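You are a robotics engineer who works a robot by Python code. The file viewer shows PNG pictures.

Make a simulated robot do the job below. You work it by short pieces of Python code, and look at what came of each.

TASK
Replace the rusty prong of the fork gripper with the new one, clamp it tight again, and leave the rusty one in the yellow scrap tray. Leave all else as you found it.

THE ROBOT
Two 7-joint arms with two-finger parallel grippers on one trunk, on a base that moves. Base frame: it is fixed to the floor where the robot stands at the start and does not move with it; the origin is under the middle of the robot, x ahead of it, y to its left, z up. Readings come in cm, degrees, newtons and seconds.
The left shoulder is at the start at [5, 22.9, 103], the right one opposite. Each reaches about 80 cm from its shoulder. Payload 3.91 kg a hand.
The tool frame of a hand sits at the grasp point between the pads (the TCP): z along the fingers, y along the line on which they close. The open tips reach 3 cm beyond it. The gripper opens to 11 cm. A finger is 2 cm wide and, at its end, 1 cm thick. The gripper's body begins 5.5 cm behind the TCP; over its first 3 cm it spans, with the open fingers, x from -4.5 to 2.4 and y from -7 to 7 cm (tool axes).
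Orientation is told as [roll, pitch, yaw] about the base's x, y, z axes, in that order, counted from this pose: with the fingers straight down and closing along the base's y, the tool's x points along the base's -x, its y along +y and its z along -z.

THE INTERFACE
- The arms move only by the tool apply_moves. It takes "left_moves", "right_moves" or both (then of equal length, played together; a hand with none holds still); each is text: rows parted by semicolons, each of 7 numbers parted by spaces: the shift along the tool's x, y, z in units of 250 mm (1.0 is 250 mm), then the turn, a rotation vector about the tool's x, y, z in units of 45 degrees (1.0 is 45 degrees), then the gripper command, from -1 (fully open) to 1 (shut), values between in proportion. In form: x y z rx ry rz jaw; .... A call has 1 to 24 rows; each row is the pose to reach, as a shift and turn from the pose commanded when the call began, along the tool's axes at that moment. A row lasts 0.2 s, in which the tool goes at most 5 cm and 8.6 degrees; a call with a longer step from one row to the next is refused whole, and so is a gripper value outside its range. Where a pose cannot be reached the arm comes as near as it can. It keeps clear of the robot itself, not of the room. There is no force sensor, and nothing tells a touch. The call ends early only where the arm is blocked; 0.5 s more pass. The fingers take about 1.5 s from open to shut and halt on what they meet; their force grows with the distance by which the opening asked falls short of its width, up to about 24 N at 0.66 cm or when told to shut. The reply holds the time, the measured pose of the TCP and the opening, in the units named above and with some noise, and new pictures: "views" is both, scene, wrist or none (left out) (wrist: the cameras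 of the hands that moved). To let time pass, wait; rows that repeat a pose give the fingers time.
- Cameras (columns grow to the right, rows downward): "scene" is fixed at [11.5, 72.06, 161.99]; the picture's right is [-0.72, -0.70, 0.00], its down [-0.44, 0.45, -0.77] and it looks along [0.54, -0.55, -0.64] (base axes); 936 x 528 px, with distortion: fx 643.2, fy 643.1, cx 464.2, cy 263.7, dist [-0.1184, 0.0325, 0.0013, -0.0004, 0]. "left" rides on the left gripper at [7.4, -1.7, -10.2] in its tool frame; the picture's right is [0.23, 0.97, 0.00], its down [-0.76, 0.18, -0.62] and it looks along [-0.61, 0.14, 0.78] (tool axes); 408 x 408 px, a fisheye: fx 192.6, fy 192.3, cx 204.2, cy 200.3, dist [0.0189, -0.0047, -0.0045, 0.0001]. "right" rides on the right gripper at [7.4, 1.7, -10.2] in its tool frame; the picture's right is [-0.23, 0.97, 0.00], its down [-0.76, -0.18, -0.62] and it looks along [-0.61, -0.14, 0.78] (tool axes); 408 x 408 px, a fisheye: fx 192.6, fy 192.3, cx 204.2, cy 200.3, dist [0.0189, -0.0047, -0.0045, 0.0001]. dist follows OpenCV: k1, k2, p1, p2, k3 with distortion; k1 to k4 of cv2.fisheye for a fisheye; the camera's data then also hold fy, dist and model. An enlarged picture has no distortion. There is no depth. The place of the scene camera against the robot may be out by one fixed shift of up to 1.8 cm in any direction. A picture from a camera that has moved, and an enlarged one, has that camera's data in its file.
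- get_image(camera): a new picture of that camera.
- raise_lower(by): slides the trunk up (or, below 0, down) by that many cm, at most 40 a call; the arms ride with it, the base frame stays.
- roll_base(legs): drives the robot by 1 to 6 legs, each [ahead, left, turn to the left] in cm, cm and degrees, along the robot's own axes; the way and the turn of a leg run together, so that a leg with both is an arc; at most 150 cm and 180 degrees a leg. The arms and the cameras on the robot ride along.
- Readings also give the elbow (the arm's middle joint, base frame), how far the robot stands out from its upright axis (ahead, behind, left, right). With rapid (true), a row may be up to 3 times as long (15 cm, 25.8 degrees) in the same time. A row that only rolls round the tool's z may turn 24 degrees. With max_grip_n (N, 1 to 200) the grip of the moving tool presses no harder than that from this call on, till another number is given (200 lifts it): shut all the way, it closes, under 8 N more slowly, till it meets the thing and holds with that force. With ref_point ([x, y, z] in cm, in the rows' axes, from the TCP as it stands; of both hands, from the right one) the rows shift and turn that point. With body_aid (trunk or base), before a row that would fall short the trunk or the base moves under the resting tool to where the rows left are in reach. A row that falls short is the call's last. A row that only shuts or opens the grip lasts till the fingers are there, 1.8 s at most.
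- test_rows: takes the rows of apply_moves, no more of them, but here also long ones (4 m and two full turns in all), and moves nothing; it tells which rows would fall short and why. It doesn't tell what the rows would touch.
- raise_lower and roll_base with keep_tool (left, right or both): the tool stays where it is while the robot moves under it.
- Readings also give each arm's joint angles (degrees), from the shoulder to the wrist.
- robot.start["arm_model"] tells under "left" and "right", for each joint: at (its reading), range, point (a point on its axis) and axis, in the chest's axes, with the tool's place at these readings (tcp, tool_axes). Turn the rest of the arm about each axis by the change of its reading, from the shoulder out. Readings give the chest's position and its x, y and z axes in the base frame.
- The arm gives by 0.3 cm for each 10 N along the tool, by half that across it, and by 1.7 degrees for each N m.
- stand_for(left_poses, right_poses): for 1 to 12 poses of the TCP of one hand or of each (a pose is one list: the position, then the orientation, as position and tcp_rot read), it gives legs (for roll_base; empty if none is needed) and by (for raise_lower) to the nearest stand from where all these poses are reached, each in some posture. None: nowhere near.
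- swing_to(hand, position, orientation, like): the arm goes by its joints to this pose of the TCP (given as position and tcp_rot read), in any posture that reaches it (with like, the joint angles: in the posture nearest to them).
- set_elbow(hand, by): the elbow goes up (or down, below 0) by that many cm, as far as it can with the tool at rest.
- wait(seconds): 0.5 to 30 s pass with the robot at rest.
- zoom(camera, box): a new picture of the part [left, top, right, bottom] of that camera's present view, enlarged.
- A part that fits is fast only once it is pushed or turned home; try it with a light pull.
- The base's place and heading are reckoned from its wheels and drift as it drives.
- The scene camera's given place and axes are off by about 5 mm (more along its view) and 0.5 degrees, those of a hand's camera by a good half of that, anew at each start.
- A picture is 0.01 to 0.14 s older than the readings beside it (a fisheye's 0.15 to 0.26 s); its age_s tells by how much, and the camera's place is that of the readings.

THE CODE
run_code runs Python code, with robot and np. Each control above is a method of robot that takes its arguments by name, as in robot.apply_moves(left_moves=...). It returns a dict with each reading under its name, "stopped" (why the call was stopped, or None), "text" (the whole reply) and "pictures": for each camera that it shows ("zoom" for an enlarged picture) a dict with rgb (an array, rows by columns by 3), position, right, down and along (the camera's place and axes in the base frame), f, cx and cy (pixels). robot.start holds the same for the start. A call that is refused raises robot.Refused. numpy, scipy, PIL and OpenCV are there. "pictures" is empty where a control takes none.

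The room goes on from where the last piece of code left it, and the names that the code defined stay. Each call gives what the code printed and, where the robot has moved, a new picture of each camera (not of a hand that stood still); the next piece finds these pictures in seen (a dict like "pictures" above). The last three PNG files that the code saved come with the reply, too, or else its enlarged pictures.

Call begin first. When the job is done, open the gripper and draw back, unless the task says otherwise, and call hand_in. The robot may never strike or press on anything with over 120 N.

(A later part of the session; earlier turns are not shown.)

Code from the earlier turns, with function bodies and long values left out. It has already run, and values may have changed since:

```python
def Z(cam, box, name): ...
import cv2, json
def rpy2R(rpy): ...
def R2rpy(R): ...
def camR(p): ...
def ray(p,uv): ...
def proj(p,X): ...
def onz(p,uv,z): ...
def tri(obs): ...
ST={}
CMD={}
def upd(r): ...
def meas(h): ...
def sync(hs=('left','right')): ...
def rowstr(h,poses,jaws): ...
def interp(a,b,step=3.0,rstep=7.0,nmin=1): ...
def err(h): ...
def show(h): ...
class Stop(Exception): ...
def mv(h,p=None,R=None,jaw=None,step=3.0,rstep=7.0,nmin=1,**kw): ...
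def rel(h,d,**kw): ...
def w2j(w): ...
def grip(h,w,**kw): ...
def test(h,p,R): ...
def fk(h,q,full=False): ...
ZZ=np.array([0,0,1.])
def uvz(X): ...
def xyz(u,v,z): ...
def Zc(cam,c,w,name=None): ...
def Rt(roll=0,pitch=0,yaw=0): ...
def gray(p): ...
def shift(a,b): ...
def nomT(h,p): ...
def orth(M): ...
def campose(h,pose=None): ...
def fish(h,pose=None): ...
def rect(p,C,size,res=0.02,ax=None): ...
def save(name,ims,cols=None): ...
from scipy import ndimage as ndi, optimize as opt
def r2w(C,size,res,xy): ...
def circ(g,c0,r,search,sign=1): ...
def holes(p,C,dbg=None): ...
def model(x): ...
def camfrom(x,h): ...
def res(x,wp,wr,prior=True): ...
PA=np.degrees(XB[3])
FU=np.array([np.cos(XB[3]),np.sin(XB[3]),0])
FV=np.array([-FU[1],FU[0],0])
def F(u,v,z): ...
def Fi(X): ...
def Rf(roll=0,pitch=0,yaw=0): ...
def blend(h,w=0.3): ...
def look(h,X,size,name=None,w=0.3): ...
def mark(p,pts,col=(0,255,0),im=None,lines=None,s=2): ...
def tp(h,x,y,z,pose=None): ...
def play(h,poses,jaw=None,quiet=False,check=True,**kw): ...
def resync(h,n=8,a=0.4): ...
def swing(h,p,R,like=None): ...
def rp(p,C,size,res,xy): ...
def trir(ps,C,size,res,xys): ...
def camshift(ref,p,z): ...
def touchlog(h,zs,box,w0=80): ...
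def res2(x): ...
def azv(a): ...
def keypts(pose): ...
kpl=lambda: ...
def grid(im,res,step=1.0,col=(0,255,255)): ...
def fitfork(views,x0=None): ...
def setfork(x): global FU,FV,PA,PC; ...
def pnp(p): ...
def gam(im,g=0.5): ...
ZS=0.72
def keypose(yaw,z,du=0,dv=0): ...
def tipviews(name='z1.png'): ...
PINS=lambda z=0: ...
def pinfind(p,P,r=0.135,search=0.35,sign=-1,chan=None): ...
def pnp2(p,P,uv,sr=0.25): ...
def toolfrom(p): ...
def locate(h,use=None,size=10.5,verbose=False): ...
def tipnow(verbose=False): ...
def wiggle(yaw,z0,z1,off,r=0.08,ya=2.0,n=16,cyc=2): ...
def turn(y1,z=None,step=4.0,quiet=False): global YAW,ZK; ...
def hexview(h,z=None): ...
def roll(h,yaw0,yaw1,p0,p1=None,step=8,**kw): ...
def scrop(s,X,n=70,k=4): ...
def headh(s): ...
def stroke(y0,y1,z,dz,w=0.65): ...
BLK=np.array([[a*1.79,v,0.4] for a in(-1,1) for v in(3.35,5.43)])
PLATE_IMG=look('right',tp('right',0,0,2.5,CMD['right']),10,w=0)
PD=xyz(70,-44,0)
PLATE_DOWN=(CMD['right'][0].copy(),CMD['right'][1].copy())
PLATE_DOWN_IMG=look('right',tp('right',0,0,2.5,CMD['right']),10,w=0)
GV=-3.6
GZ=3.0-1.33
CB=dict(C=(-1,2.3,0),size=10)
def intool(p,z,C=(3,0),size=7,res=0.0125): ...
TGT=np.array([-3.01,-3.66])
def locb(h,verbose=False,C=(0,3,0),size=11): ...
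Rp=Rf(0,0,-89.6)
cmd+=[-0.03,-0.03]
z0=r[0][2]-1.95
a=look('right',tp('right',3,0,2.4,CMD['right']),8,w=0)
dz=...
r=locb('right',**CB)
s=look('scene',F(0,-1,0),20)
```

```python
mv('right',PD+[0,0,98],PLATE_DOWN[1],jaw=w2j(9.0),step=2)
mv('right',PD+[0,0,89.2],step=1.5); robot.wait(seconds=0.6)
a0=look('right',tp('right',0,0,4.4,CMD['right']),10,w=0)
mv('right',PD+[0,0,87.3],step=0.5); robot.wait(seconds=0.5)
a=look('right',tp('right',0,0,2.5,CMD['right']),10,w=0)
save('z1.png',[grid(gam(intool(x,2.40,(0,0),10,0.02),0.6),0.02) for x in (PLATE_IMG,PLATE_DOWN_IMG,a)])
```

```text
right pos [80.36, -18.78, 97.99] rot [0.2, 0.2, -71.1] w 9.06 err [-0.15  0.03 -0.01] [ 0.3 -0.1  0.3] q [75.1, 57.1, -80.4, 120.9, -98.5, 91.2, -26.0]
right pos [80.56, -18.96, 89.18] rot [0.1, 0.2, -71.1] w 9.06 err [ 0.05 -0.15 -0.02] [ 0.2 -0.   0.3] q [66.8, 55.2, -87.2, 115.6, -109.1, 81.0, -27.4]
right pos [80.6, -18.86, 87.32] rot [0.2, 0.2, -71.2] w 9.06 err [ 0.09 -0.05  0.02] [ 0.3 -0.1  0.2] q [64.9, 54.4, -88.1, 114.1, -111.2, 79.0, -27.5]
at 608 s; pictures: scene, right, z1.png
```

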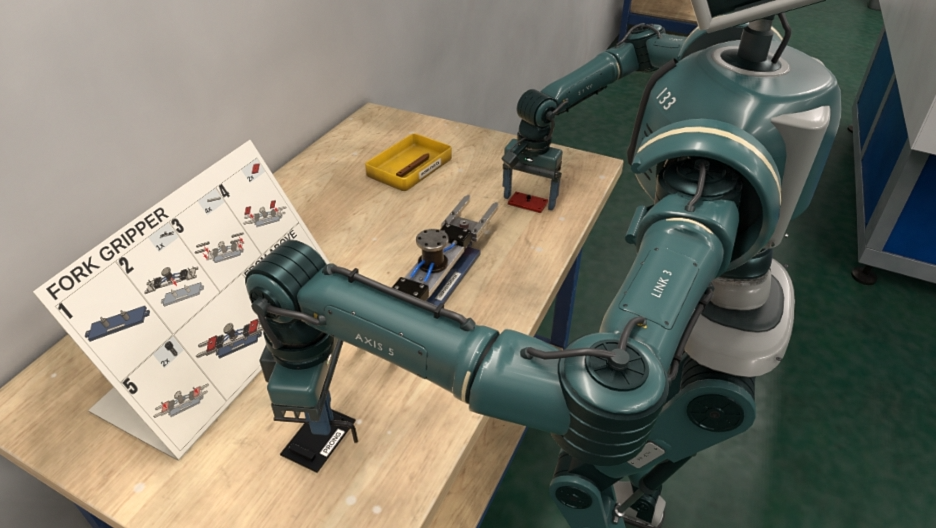

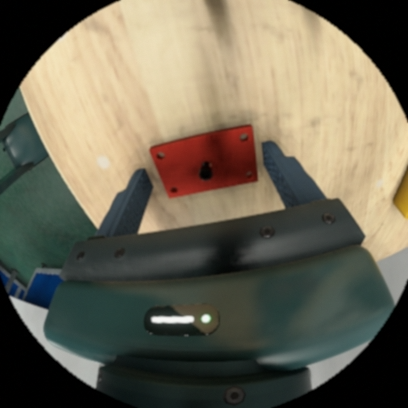

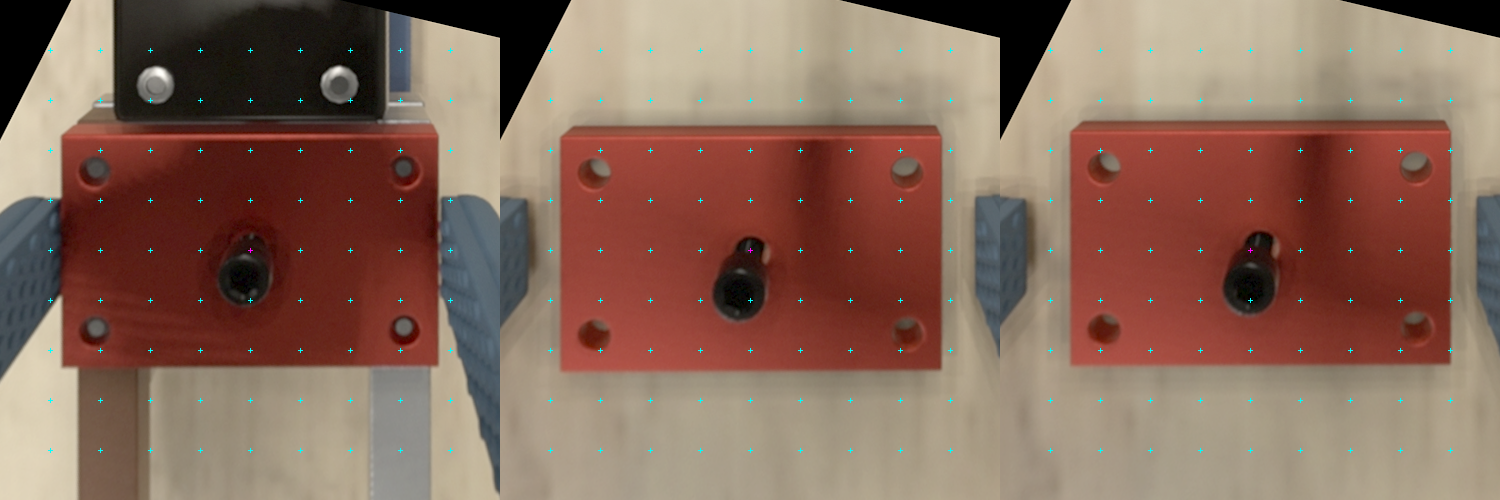

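```python
rel('right',FU*0.2+ZZ*0.1+FV*0.03); grip('right',7.95,quiet=True); robot.wait(seconds=0.6); grip('right',7.05); robot.wait(seconds=0.8)
rel('right',[0,0,1.5],step=0.25); rel('right',[0,0,8],step=1.5); robot.wait(seconds=0.5)
a=look('right',tp('right',0,0,2.5,CMD['right']),10,w=0)
def plateholes(p,z=2.40):
    pos,R=toolfrom(p); out=[]
    for x in(-1.6,1.6):
        for y in(-3.1,3.1):
            im=rect(p,pos+R@np.array([x,y,z]),1.5,0.015,(R[:,1],-R[:,0])).astype(float); g=np.log(im[...,0]+5)
            c,s=circ(g,(49.5,49.5),0.32/0.015,16,1); out.append((x-(c[1]-49.5)*0.015,y+(c[0]-49.5)*0.015,c[2]*0.015,s))
    return np.array(out)
print(plateholes(PLATE_IMG)); print(plateholes(a))
save('z1.png',[grid(gam(intool(x,2.40,(0,0),10,0.015),0.6),0.015) for x in (PLATE_IMG,a)])
```

```text
right pos [80.63, -18.73, 87.26] rot [0.1, 0.1, -71.2] w 9.06 err [-0.06 -0.01 -0.14] [ 0.1 -0.1  0.2] q [65.1, 54.2, -88.0, 113.9, -111.0, 79.2, -27.5]
right pos [80.63, -18.72, 87.27] rot [0.2, 0.1, -71.2] w 7.57 err [-0.06  0.   -0.13] [ 0.2 -0.2  0.2] q [65.1, 54.2, -88.0, 113.9, -111.1, 79.2, -27.5]
right pos [80.8, -18.77, 89.02] rot [0.2, 0.1, -71.2] w 7.57 err [ 0.11 -0.05  0.12] [ 0.2 -0.2  0.2] q [66.4, 54.9, -87.0, 115.2, -109.4, 81.0, -27.4]
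right pos [80.54, -18.77, 96.98] rot [0.1, 0.1, -71.2] w 7.57 err [-0.15 -0.05  0.08] [ 0.1 -0.1  0.2] q [73.9, 56.7, -81.0, 120.1, -99.9, 90.3, -26.3]
[[-1.62  -3.1    0.292  0.731]
 [-1.606  3.086  0.294  0.795]
 [ 1.574 -3.106  0.293  0.788]
 [ 1.585  3.096  0.288  0.704]]
[[-1.74  -3.132  0.335  0.353]
 [-1.765  3.156  0.325  0.199]
 [ 1.642 -3.064  0.357  0.326]
 [ 1.783  3.036  0.318  0.141]]
at 614 s; pictures: scene, right, z1.png
```

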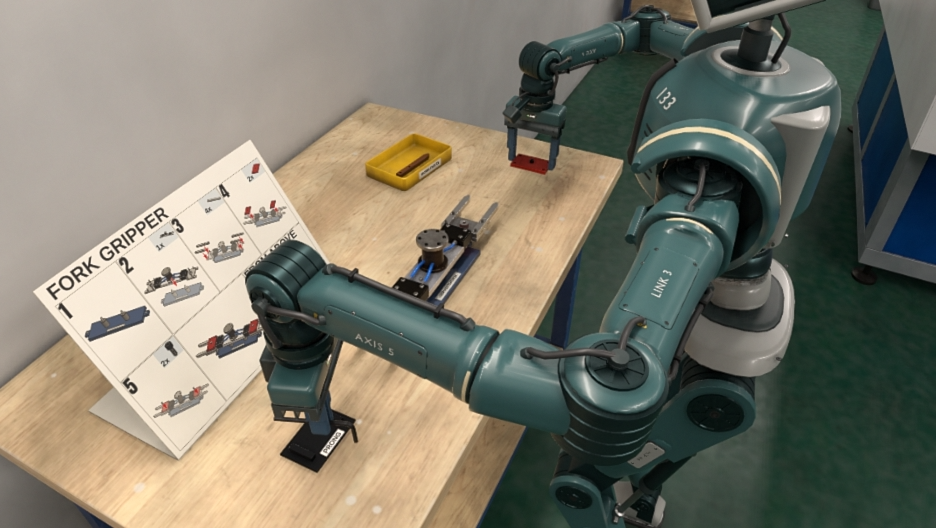

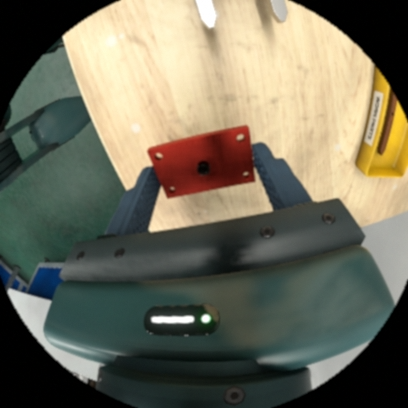

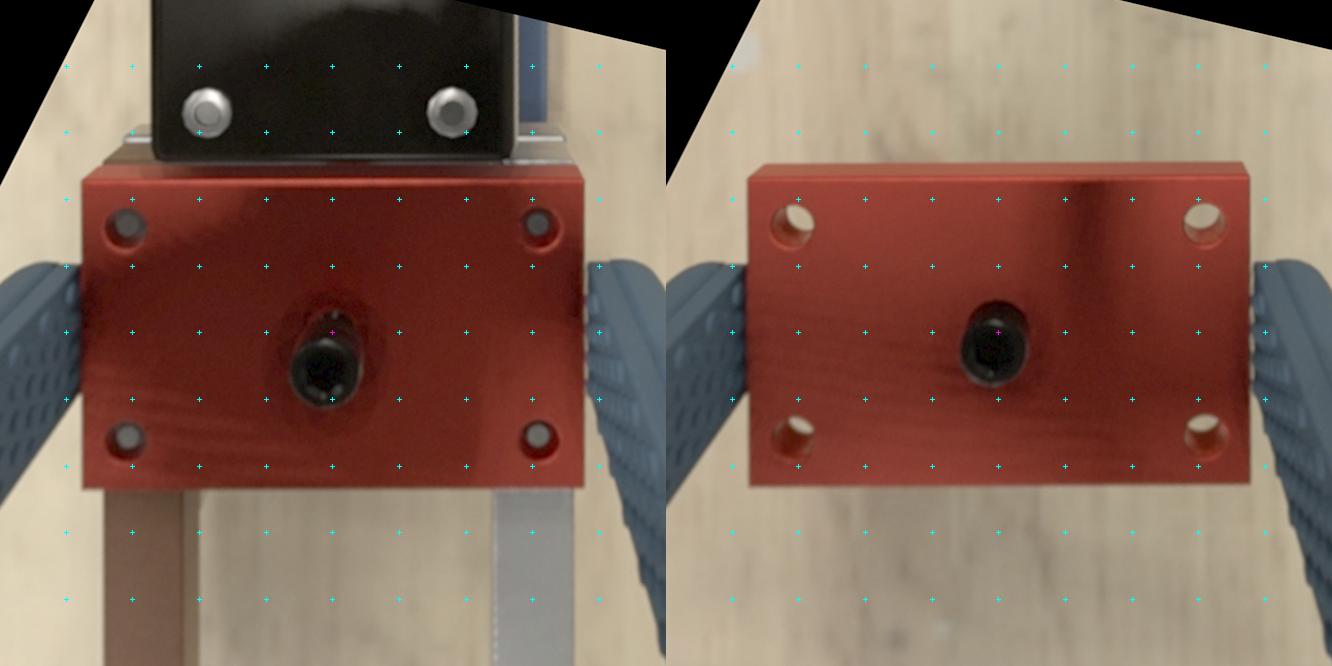

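```python
TGT=np.array([0.016,-0.025]); cmd=np.array([0.2,-0.02]); Rp=Rf(0,0,-89.85)
mv('right',F(*cmd,7),Rp,step=2)
mv('right',F(*cmd,4.2),Rp,step=1); robot.wait(seconds=0.5); r=locb('right'); print(r[:2]); cmd+=(TGT-r[0][:2])*0.8
ZH=3.4
mv('right',F(*cmd,ZH),Rp,step=0.4); robot.wait(seconds=0.5)
for i in range(6):
    r=locb('right'); d=TGT-r[0][:2]; print(r[:2],d)
    if np.abs(d).max()<0.05: break
    cmd+=d*0.5; mv('right',F(*cmd,ZH),Rp,quiet=True,check=False); robot.wait(seconds=0.5)
a=look('right',tp('right',0,0,2.5,CMD['right']),10,w=0); s=look('scene',F(0,0,0),20)
save('z1.png',[gam(intool(a,2.40,(0,0),9,0.015),0.6),scrop(s,F(0,0,1),230,1.3)])
```

```text
right pos [80.3, 1.51, 97.67] rot [0.2, 0.1, -71.2] w 7.57 err [-0.   -0.05  0.07] [ 0.2 -0.2  0. ] q [78.6, 18.5, -83.1, 92.5, -100.8, 93.5, -16.0]
right pos [80.09, 1.4, 94.64] rot [0.2, 0.1, -71.2] w 7.57 err [-0.21 -0.16 -0.16] [ 0.2 -0.2  0. ] q [76.0, 18.4, -85.0, 91.7, -103.3, 90.8, -16.4]
(array([-0.067, -0.064,  4.093]), array([  0.049,  -0.033, -90.135]))
right pos [80.42, 1.6, 93.93] rot [0.1, 0.1, -71.2] w 7.57 err [ 0.07 -0.01 -0.07] [ 0.1 -0.1  0. ] q [75.3, 18.3, -85.5, 90.7, -104.0, 89.9, -17.0]
(array([ 0.158, -0.072,  3.245]), array([  0.067,  -0.021, -90.14 ])) [-0.142  0.047]
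(array([ 0.059, -0.097,  3.246]), array([  0.054,  -0.017, -90.118])) [-0.043  0.072]
(array([ 0.024, -0.022,  3.317]), array([  0.068,  -0.028, -90.136])) [-0.008 -0.003]
at 622 s; pictures: scene, right, z1.png
```

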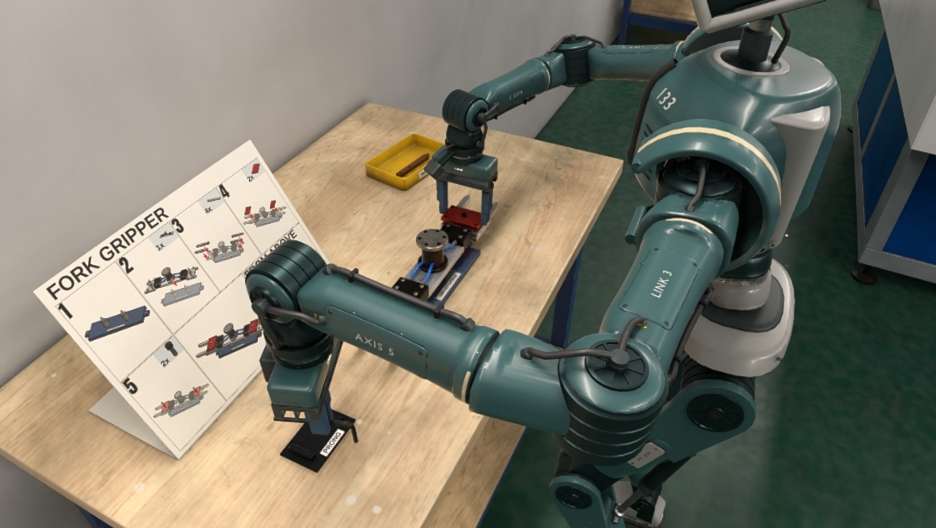

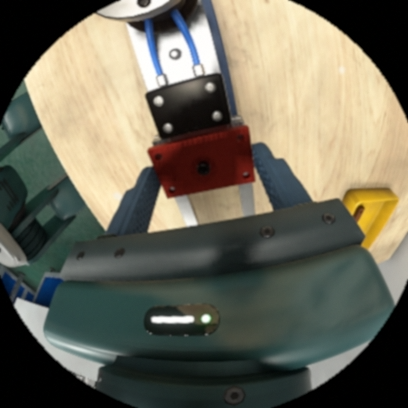

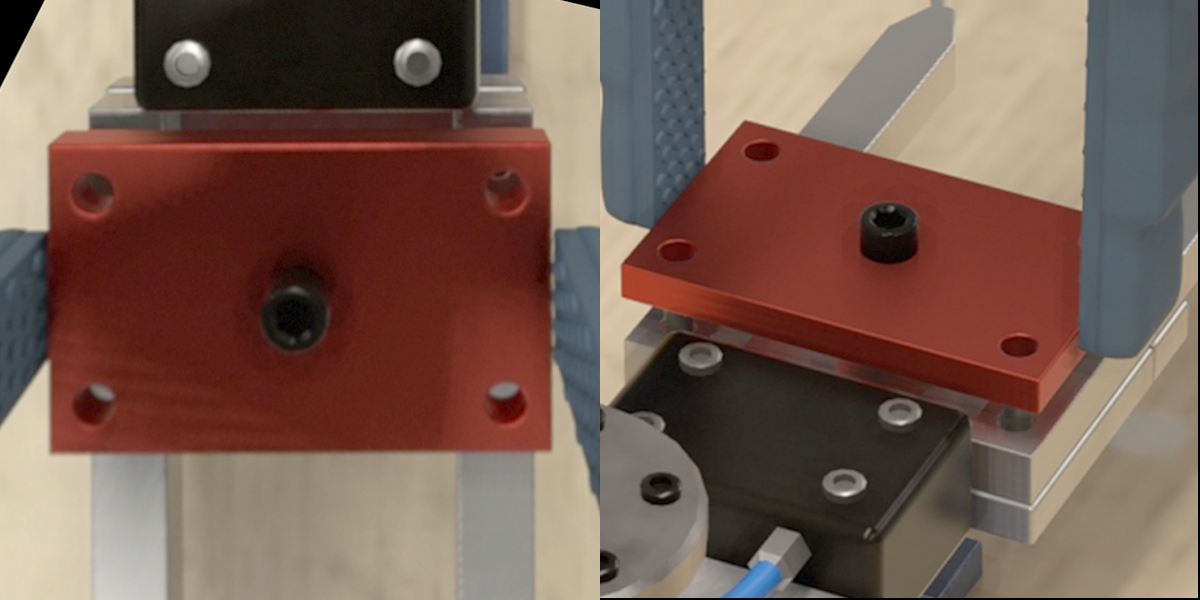

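```python
for z in (3.15,2.95,2.75,2.6,2.48):
    mv('right',F(*cmd,z),Rp,quiet=True,nmin=2); robot.wait(seconds=0.5); r=locb('right'); lag=r[0][2]-(z-0.1); print(z,r[:2],round(lag,2))
    if lag>0.17: break
a=look('right',tp('right',0,0,2.5,CMD['right']),10,w=0); s=look('scene',F(0,0,0),20)
save('z1.png',[gam(intool(a,2.40,(0,0),9,0.015),0.6),scrop(s,F(0,0,1),230,1.3)])
```

```text
3.15 (array([-0.063, -0.043,  3.136]), array([  0.052,  -0.028, -90.114])) 0.09
2.95 (array([ 0.055, -0.021,  2.838]), array([  0.054,  -0.019, -90.096])) -0.01
2.75 (array([0.026, 0.043, 2.65 ]), array([  0.057,  -0.018, -90.116])) 0.0
2.6 (array([0.03 , 0.046, 2.527]), array([  0.053,  -0.017, -90.109])) 0.03
2.48 (array([0.034, 0.045, 2.527]), array([  0.046,  -0.019, -90.097])) 0.15
at 628 s; pictures: scene, right, z1.png
```

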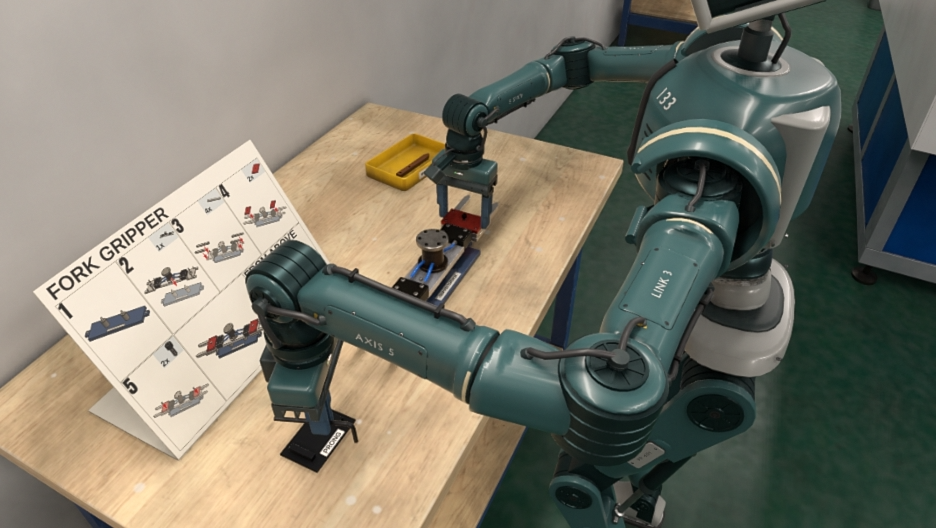

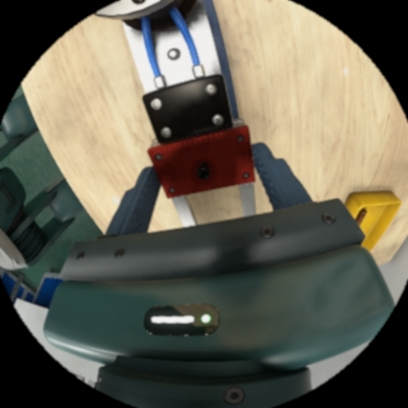

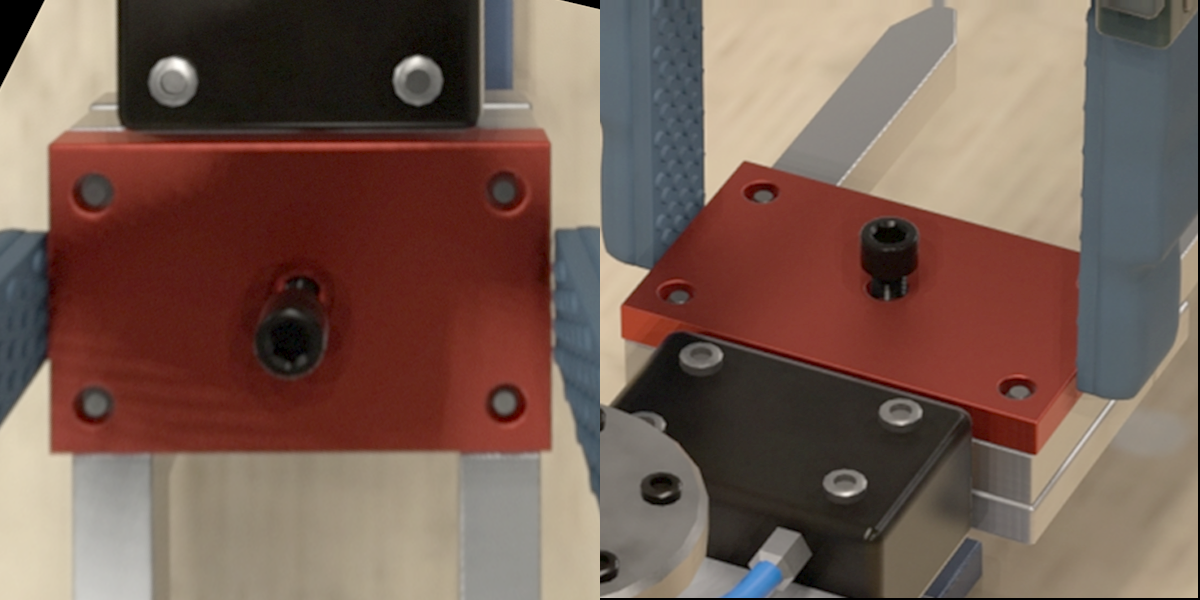

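```python
mv('right',F(*cmd,2.58),Rp,quiet=True); grip('right',9.0); robot.wait(seconds=0.7)
mv('right',F(*cmd,6),Rf(0,0,-90),step=1); grip('right',2.2,quiet=True); robot.wait(seconds=1.2)
y0=-90; D=[]
for y in (-170,-258,-90,-20,58):
    roll('right',y0,y,F(0,0,5.2),step=20,quiet=True); y0=y; robot.wait(seconds=0.5)
    try:
        (pos,R),p=locate('right'); D.append(Fi(pos)-[0,0,5.2]); print(y,D[-1],R2rpy(R)-[0,0,PA],ST['right_joint angles'][6])
    except Stop as e: print(y,e)
D=np.mean(D,0);print(D)
CMD['right']=(CMD['right'][0]+FU*D[0]+FV*D[1]+ZZ*D[2],CMD['right'][1])
s=look('scene',F(0,0,1),20); print(headh(s)); save('z1.png',[scrop(s,F(0,0,1.8),150,2)])
```

```text
right pos [80.32, 1.58, 93.17] rot [0.1, 0.1, -71.2] w 8.99 err [ 0.07 -0.05 -0.01] [ 0.1 -0.1  0. ] q [74.7, 18.1, -86.0, 90.5, -104.6, 89.2, -16.9]
right pos [80.26, 1.6, 96.53] rot [0.1, 0.1, -71.2] w 8.99 err [ 0.01 -0.03 -0.07] [ 0.1 -0.1  0.2] q [77.7, 18.4, -83.9, 92.0, -101.7, 92.4, -16.2]
Traceback (most recent call last):
  File "code87", line 6, in <module>
    roll('right',y0,y,F(0,0,5.2),step=20,quiet=True); y0=y; robot.wait(seconds=0.5)
    ~~~~^^^^^^^^^^^^^^^^^^^^^^^^^^^^^^^^^^^^^^^^^^^^
  File "code60", line 6, in roll
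    for i in range(0,n,k): play(h,ps[i:i+k],quiet=True,**kw)
                           ~~~~^^^^^^^^^^^^^^^^^^^^^^^^^^^^^
  File "code19", line 9, in play
    r=upd(robot.apply_moves(**{h+'_moves':rows},**kw))
          ~~~~~~~~~~~~~~~~~^^^^^^^^^^^^^^^^^^^^^^^^^^
Refused: row 1 steps farther than a row can; nothing moved
at 633 s; pictures: scene, right
```

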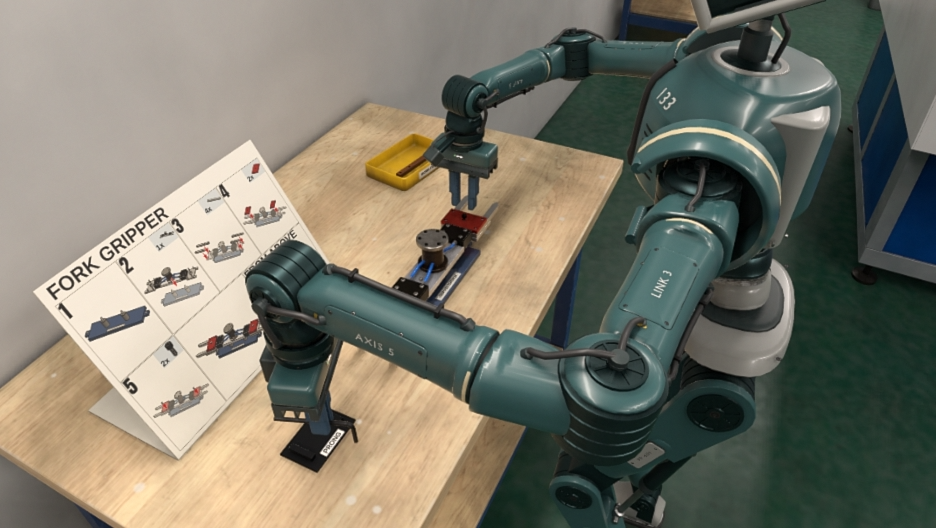

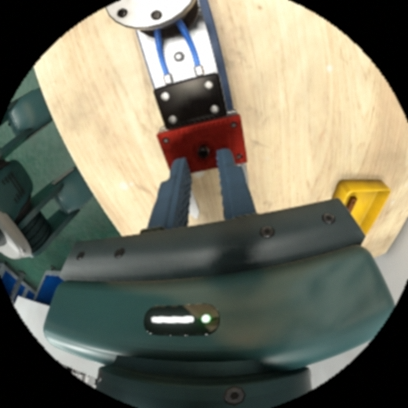

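```python
mv('right',F(0,0,5.2),quiet=True)
y0=-90; D=[]
for y in (-170,-258,-90,-20,58):
    roll('right',y0,y,F(0,0,5.2),step=20,quiet=True); y0=y; robot.wait(seconds=0.5)
    try:
        (pos,R),p=locate('right'); D.append(Fi(pos)-[0,0,5.2]); print(y,D[-1],R2rpy(R)-[0,0,PA],ST['right_joint angles'][6])
    except Stop as e: print(y,e)
D=np.mean(D,0);print(D)
CMD['right']=(CMD['right'][0]+FU*D[0]+FV*D[1]+ZZ*D[2],CMD['right'][1])
s=look('scene',F(0,0,1),20); print(headh(s)); save('z1.png',[scrop(s,F(0,0,1.8),150,2)])
```

```text
-170 [-0.075 -0.031 -0.093] [   0.06    -0.01  -170.247] 63.1
-258 [-0.11  -0.065 -0.095] [  0.161  -0.115 101.85 ] 149.0
-90 [-0.159 -0.056 -0.022] [  0.176  -0.061 -90.502] -15.8
-20 [-0.25  -0.053 -0.063] [  0.069  -0.166 -20.334] -85.3
58 [-0.165 -0.028 -0.09 ] [ 0.059  0.075 57.657] -163.2
[-0.152 -0.047 -0.073]
0.2916340850365446
at 644 s; pictures: scene, right, z1.png
```

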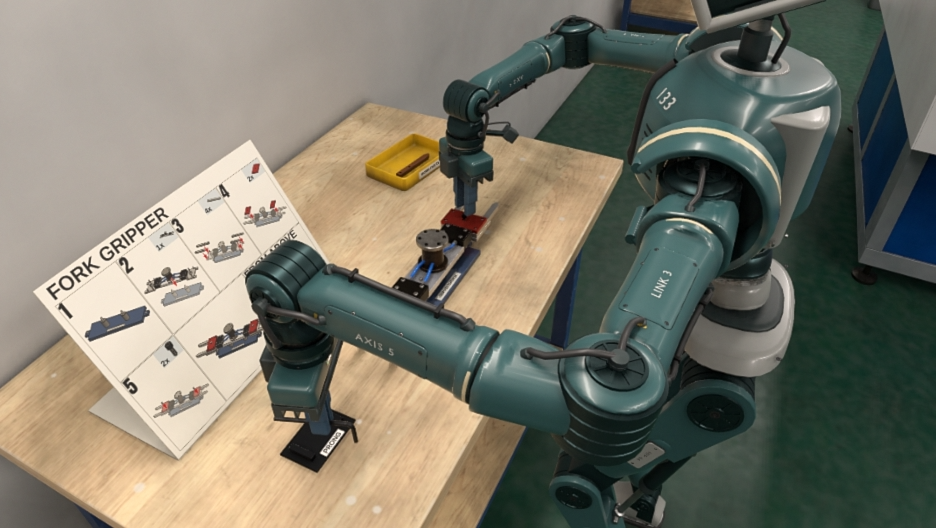

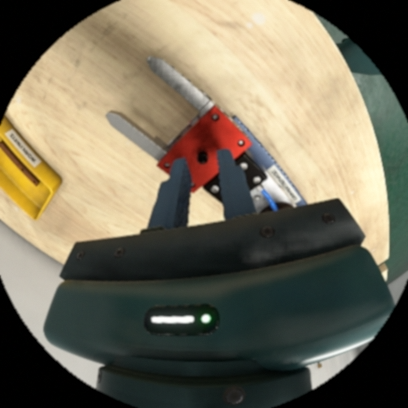

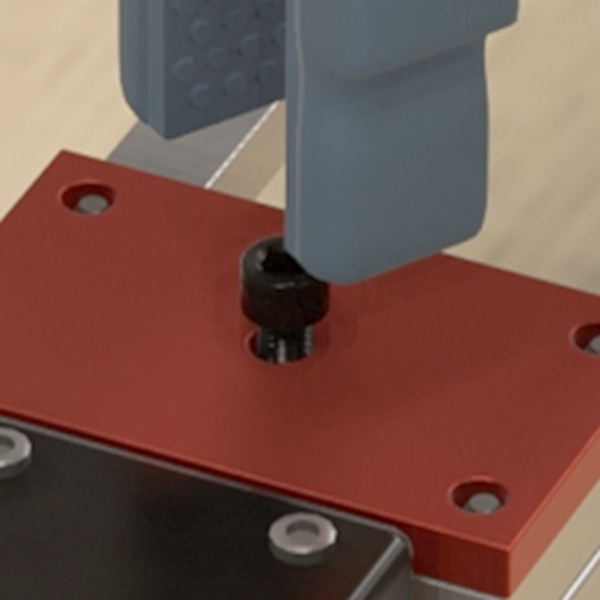

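```python
def strokein(z,dz,w=0.6,y0=58,y1=-258):
    mv('right',F(0,0,3.05+z),Rf(0,0,y0),quiet=True,check=False,step=0.6)
    grip('right',1.35,quiet=True,check=False); robot.wait(seconds=0.5); grip('right',w,quiet=True,check=False); upd(robot.wait(seconds=0.8))
    w0=ST['right_gripper_width']; e0=err('right')[0]
    mv('right',F(0,0,3.05+z+dz*0.5),quiet=True,check=False)
    roll('right',y0,y1,F(0,0,3.05+z+dz*0.5),F(0,0,3.05+z+dz),step=12,quiet=True,check=False); upd(robot.wait(seconds=0.5))
    print('w',w0,ST['right_gripper_width'],'err',e0.round(2),err('right')[0].round(2),err('right')[1].round(1))
    grip('right',2.2,quiet=True,check=False); robot.wait(seconds=0.5)
    mv('right',F(0,0,3.05+max(z,0.3)),quiet=True,check=False); P=CMD['right'][0].copy()
    roll('right',y1,-88,P,step=20,quiet=True,check=False); robot.wait(seconds=0.5)
    a=look('right',F(0,0,0.5),5); s=look('scene',F(0,0,1),20)
    h=headh(s); print('rise',round(h,3))
    roll('right',-88,y0,P,step=20,quiet=True,check=False)
    return np.hstack([cv2.resize(gam(a['rgb'][104:304,104:304],0.6),(280,280)),scrop(s,F(0,0,2.0),70,2)]),h
ims=[strokein(0.45,-0.2)[0],strokein(0.4,-0.18)[0]]
save('z1.png',ims)
```

```text
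w 0.89 0.89 err [0.16 0.07 0.12] [0.12 0.09 0.1 ] [-0.1 -0.4 -0.2]
rise 0.398
w 0.9 0.9 err [ 0.12  0.08 -0.03] [0.12 0.03 0.13] [-0.  -0.1 -0. ]
rise 0.318
at 679 s; pictures: scene, right, z1.png
```

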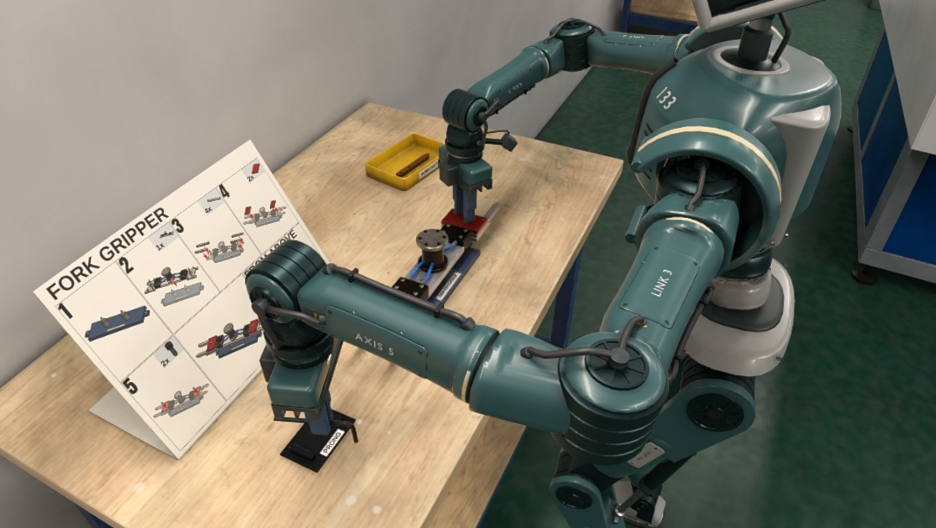

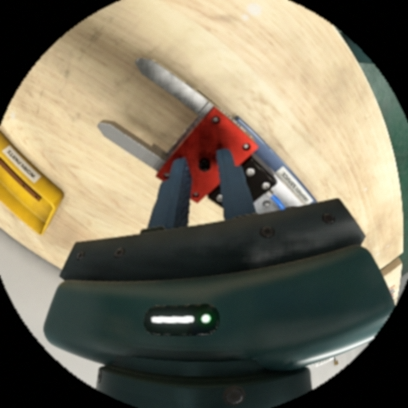

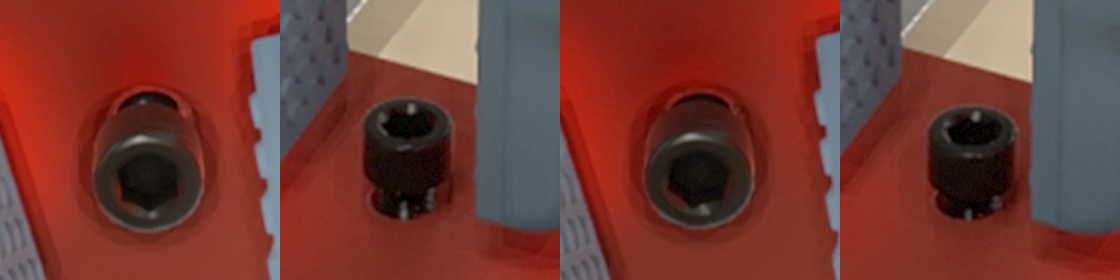

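```python
ims=[]
for z in (0.34,0.3,0.28,0.26):
    im,h=strokein(z,-0.09); ims.append(im)
save('z1.png',ims,2)
```

```text
w 0.86 0.86 err [ 0.1   0.14 -0.13] [0.12 0.23 0.12] [-0.1  0.1  0.1]
rise 0.212
w 0.81 0.81 err [0.07 0.18 0.09] [ 0.23 -0.    0.08] [ 0.3  0.2 -0.3]
rise 0.133
w 0.85 0.82 err [0.15 0.1  0.03] [0.16 0.07 0.03] [0.2 0.2 0.2]
rise 0.053
w 0.8 0.87 err [ 0.07 -0.02  0.12] [0.04 0.14 0.03] [-0.2 -0.1  0.1]
rise 0.0
at 748 s; pictures: scene, z1.png
```

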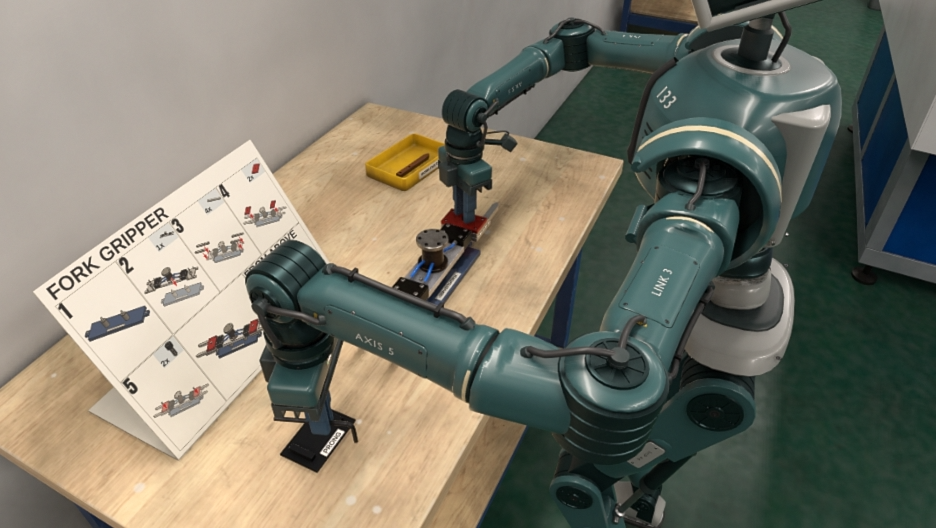

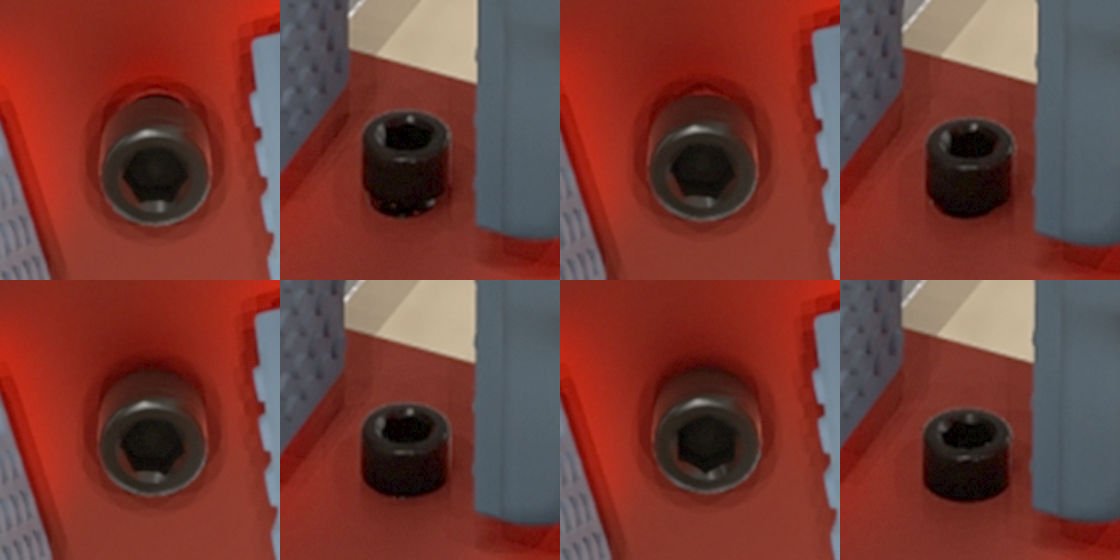

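```python
mv('right',F(0,0,8),step=1.5)
mv('right',F(6.8,-1.7,7),Rf(0,0,0),jaw=w2j(6)); robot.wait(seconds=0.8)
def hexangle(h):
    (pos,R),p=locate(h); c=look(h,F(0,0,0.7),4.5,w=0)
    for k in('position','right','down','along'): c[k]=p[k]
    im=rect(c,F(0,0,ZS),2.0,0.005,(-FV,-FU)); g=cv2.cvtColor(im,cv2.COLOR_RGB2GRAY).astype(float)
    red=im[...,0].astype(float)-im[...,1]; m=ndi.binary_fill_holes(red<25); lab,n=ndi.label(m); cy,cx=ndi.center_of_mass(lab==lab[200,200])
    th=np.linspace(0,2*np.pi,360,endpoint=False); v=np.mean([ndi.map_coordinates(g,[cy-r*np.cos(th),cx-r*np.sin(th)],order=1) for r in(52,54,56)],0)
    ang=np.degrees(np.angle(np.sum(v*np.exp(6j*th))))/6%60
    return ang,(-(cy-199.5)*0.005,-(cx-199.5)*0.005),grid(gam(im),0.005,0.5)
ang,cen,im=hexangle('right'); print(ang,cen); save('z1.png',[im])
mv('right',xyz(74,-46,109),Rt(0,0,20))
q=np.array(ST['right_joint angles']); like=q.copy(); like[4]+=180; like[5]*=-1; like[6]+=180
swing('right',xyz(74,-46,109),Rt(0,0,20),like)
mv('right',F(0,-16,12),Rf(0,0,60),jaw=-1)
mv('right',F(-1,-14.5,6),Rf(0,-52,85))
```

```text
right pos [80.2, 1.62, 98.68] rot [0.0, 0.0, 76.6] w 2.2 err [0.09 0.11 0.08] [ 0.  0. -0.] q [86.2, 18.7, -91.2, 92.7, -93.8, 87.8, -162.6]
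right pos [87.14, 2.13, 97.75] rot [0.1, 0.2, 18.4] w 5.99 err [0.05 0.06 0.15] [ 0.   0.2 -0.2] q [84.7, 16.0, -89.9, 75.8, -94.4, 87.4, -118.6]
16.621919434269042 (np.float64(0.01752416363840709), np.float64(0.008069812310343564))
right pos [85.12, -19.27, 109.07] rot [0.1, 0.1, 38.6] w 5.99 err [0.18 0.13 0.07] [ 0.   0.1 -0.4] q [93.7, 55.3, -81.6, 109.9, -83.9, 99.9, -143.6]
right pos [84.88, -19.43, 109.14] rot [0.0, 0.1, 38.8] w 5.99 err [-0.06 -0.03  0.14] [-0.1  0.1 -0.2] q [94.3, 55.2, -81.7, 110.3, 96.4, -100.4, 36.8]
None
right pos [85.24, -13.59, 102.58] rot [0.1, 0.3, 78.6] w 11.01 err [ 0.02  0.06 -0.02] [-0.3  0.2 -0. ] q [86.7, 45.5, -84.3, 105.8, 88.6, -94.1, 1.5]
right pos [83.83, -12.45, 96.44] rot [-0.2, -52.0, 103.5] w 11.01 err [ 0.04  0.1  -0.16] [ 0.  -0.1 -0.3] q [57.7, 63.7, -73.2, 105.3, 118.8, -48.5, -63.8]
at 764 s; pictures: scene, right, z1.png
```

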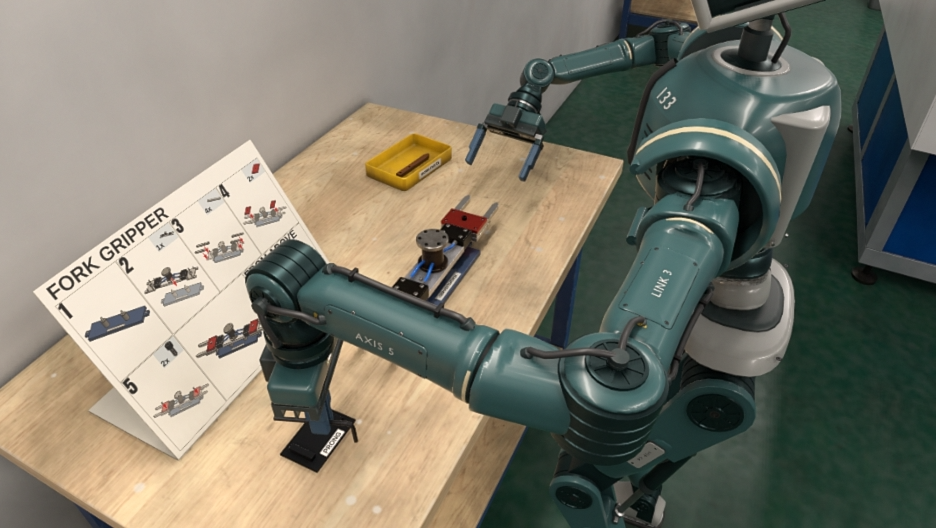

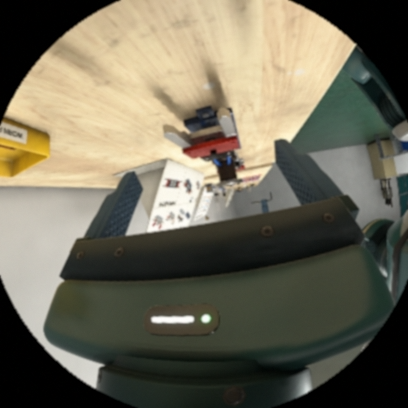

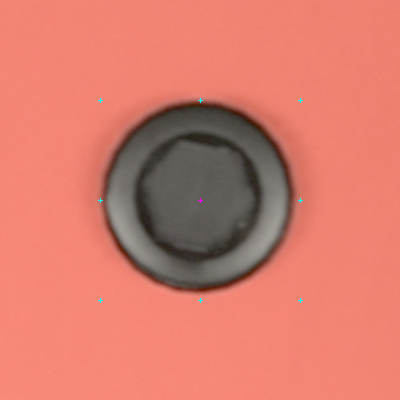

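```python
YAW=76.6; OFF=np.array([0.1,0.06])
mv('left',xyz(70,8,110),Rt(0,0,30))
mv('left',*keypose(YAW,11,0,3))
mv('left',*keypose(YAW,3,*OFF),step=1.5); robot.wait(seconds=0.5); t=tipnow(); print(t)
TG=np.array([-0.03,0.06]); OFF+=(TG-t[0][:2])*0.7; ZO=t[0][2]-3
mv('left',*keypose(YAW,ZS+0.25-ZO,*OFF),step=0.8); robot.wait(seconds=0.5)
for i in range(6):
    t=tipnow(); d=TG-t[0][:2]; print(t,d)
    if np.abs(d).max()<0.04: break
    OFF+=d*0.5; mv('left',*keypose(YAW,ZS+0.25-ZO,*OFF),quiet=True,check=False); robot.wait(seconds=0.5)
a,b,s=tipviews()
```

```text
left pos [63.66, 30.36, 110.15] rot [0.2, -0.1, 48.9] w 0.41 err [0.08 0.01 0.15] [ 0.2  0.1 -0.1] q [87.1, 67.0, -71.5, 115.5, 95.8, -104.9, 78.0]
left pos [78.94, 8.0, 107.15] rot [0.4, -0.2, 95.0] w 0.41 err [ 0.13  0.   -0.  ] [ 0.2  0.4 -0.2] q [88.5, 18.9, -78.8, 90.7, 89.0, -101.0, 146.6]
left pos [79.99, 5.41, 99.11] rot [0.4, -0.2, 94.9] w 0.41 err [ 0.14  0.16 -0.04] [ 0.2  0.4 -0.3] q [81.0, 14.7, -83.4, 87.6, 81.4, -94.2, 147.2]
(array([-0.025,  0.274,  3.223]), array([ 0.168,  0.12 , 76.165]))
left pos [80.0, 5.11, 96.81] rot [0.4, -0.1, 94.9] w 0.41 err [ 0.11  0.01 -0.09] [ 0.1  0.4 -0.3] q [78.8, 14.2, -84.6, 86.7, 79.3, -92.1, 146.8]
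(array([-0.021,  0.031,  0.805]), array([ 0.127,  0.216, 76.266])) [-0.009  0.029]
at 772 s; pictures: scene, left, z1.png
```

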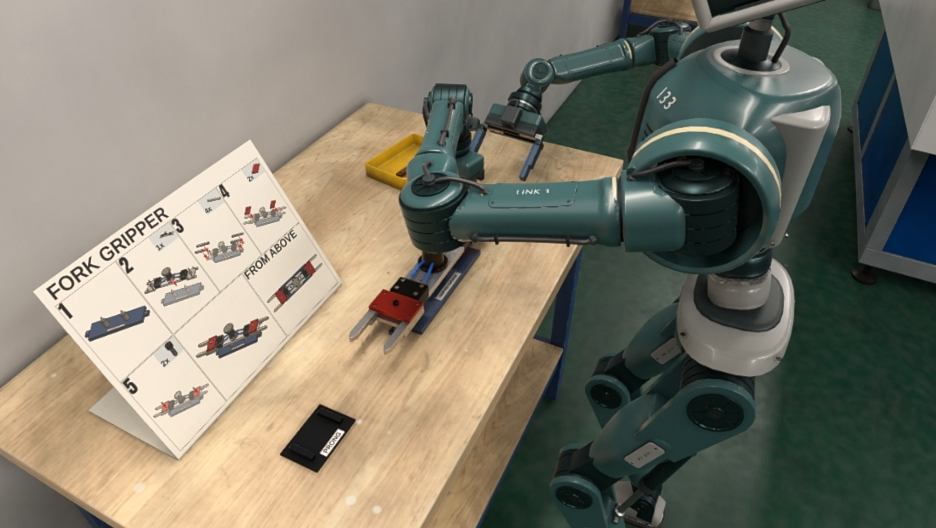

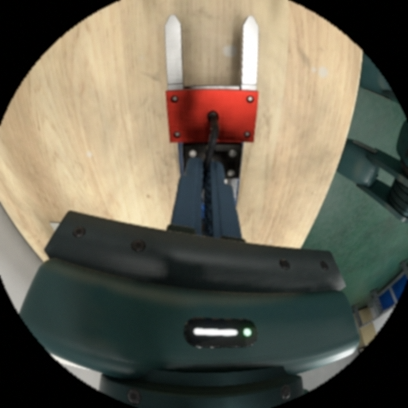

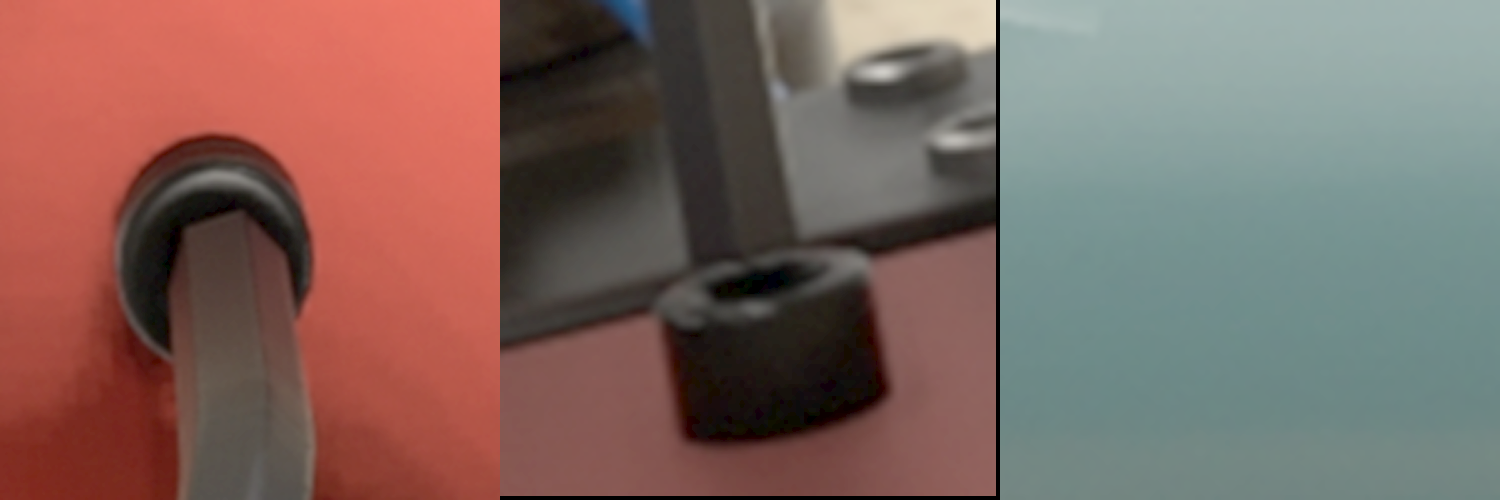

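```python
TG=np.array([0.055,0.04])
for i in range(6):
    t=tipnow(); d=TG-t[0][:2]; print(t,d)
    if np.abs(d).max()<0.04: break
    OFF+=d*0.6; mv('left',*keypose(YAW,ZS+0.25-ZO,*OFF),quiet=True,check=False); robot.wait(seconds=0.5)
ZC=ZS+0.25-ZO; zt=t[0][2]
wiggle(YAW,ZC,ZC-(zt-0.5),OFF,r=0.07,ya=2); print(tipnow())
a,b,s=tipviews()
```

```text
(array([-0.021,  0.028,  0.808]), array([ 0.12 ,  0.206, 76.283])) [0.076 0.012]
(array([-0.012,  0.041,  0.832]), array([ 0.132,  0.232, 76.276])) [ 0.067 -0.001]
(array([-0.011,  0.043,  0.923]), array([ 0.128,  0.216, 76.29 ])) [ 0.066 -0.003]
(array([-0.016,  0.043,  0.92 ]), array([ 0.122,  0.193, 76.265])) [ 0.071 -0.003]
(array([0.078, 0.088, 0.907]), array([ 0.115,  0.169, 76.254])) [-0.023 -0.048]
(array([0.081, 0.086, 0.912]), array([ 0.127,  0.21 , 76.299])) [-0.026 -0.046]
left pos [79.98, 5.17, 96.41] rot [0.1, 0.0, 95.0] w 0.41 err [-0.06  0.07 -0.08] [-0.   0.1 -0.2] q [78.8, 14.3, -85.3, 86.6, 79.3, -91.4, 146.9]
(array([0.082, 0.033, 0.47 ]), array([ 0.103,  0.202, 76.5  ]))
at 781 s; pictures: scene, left, z1.png
```

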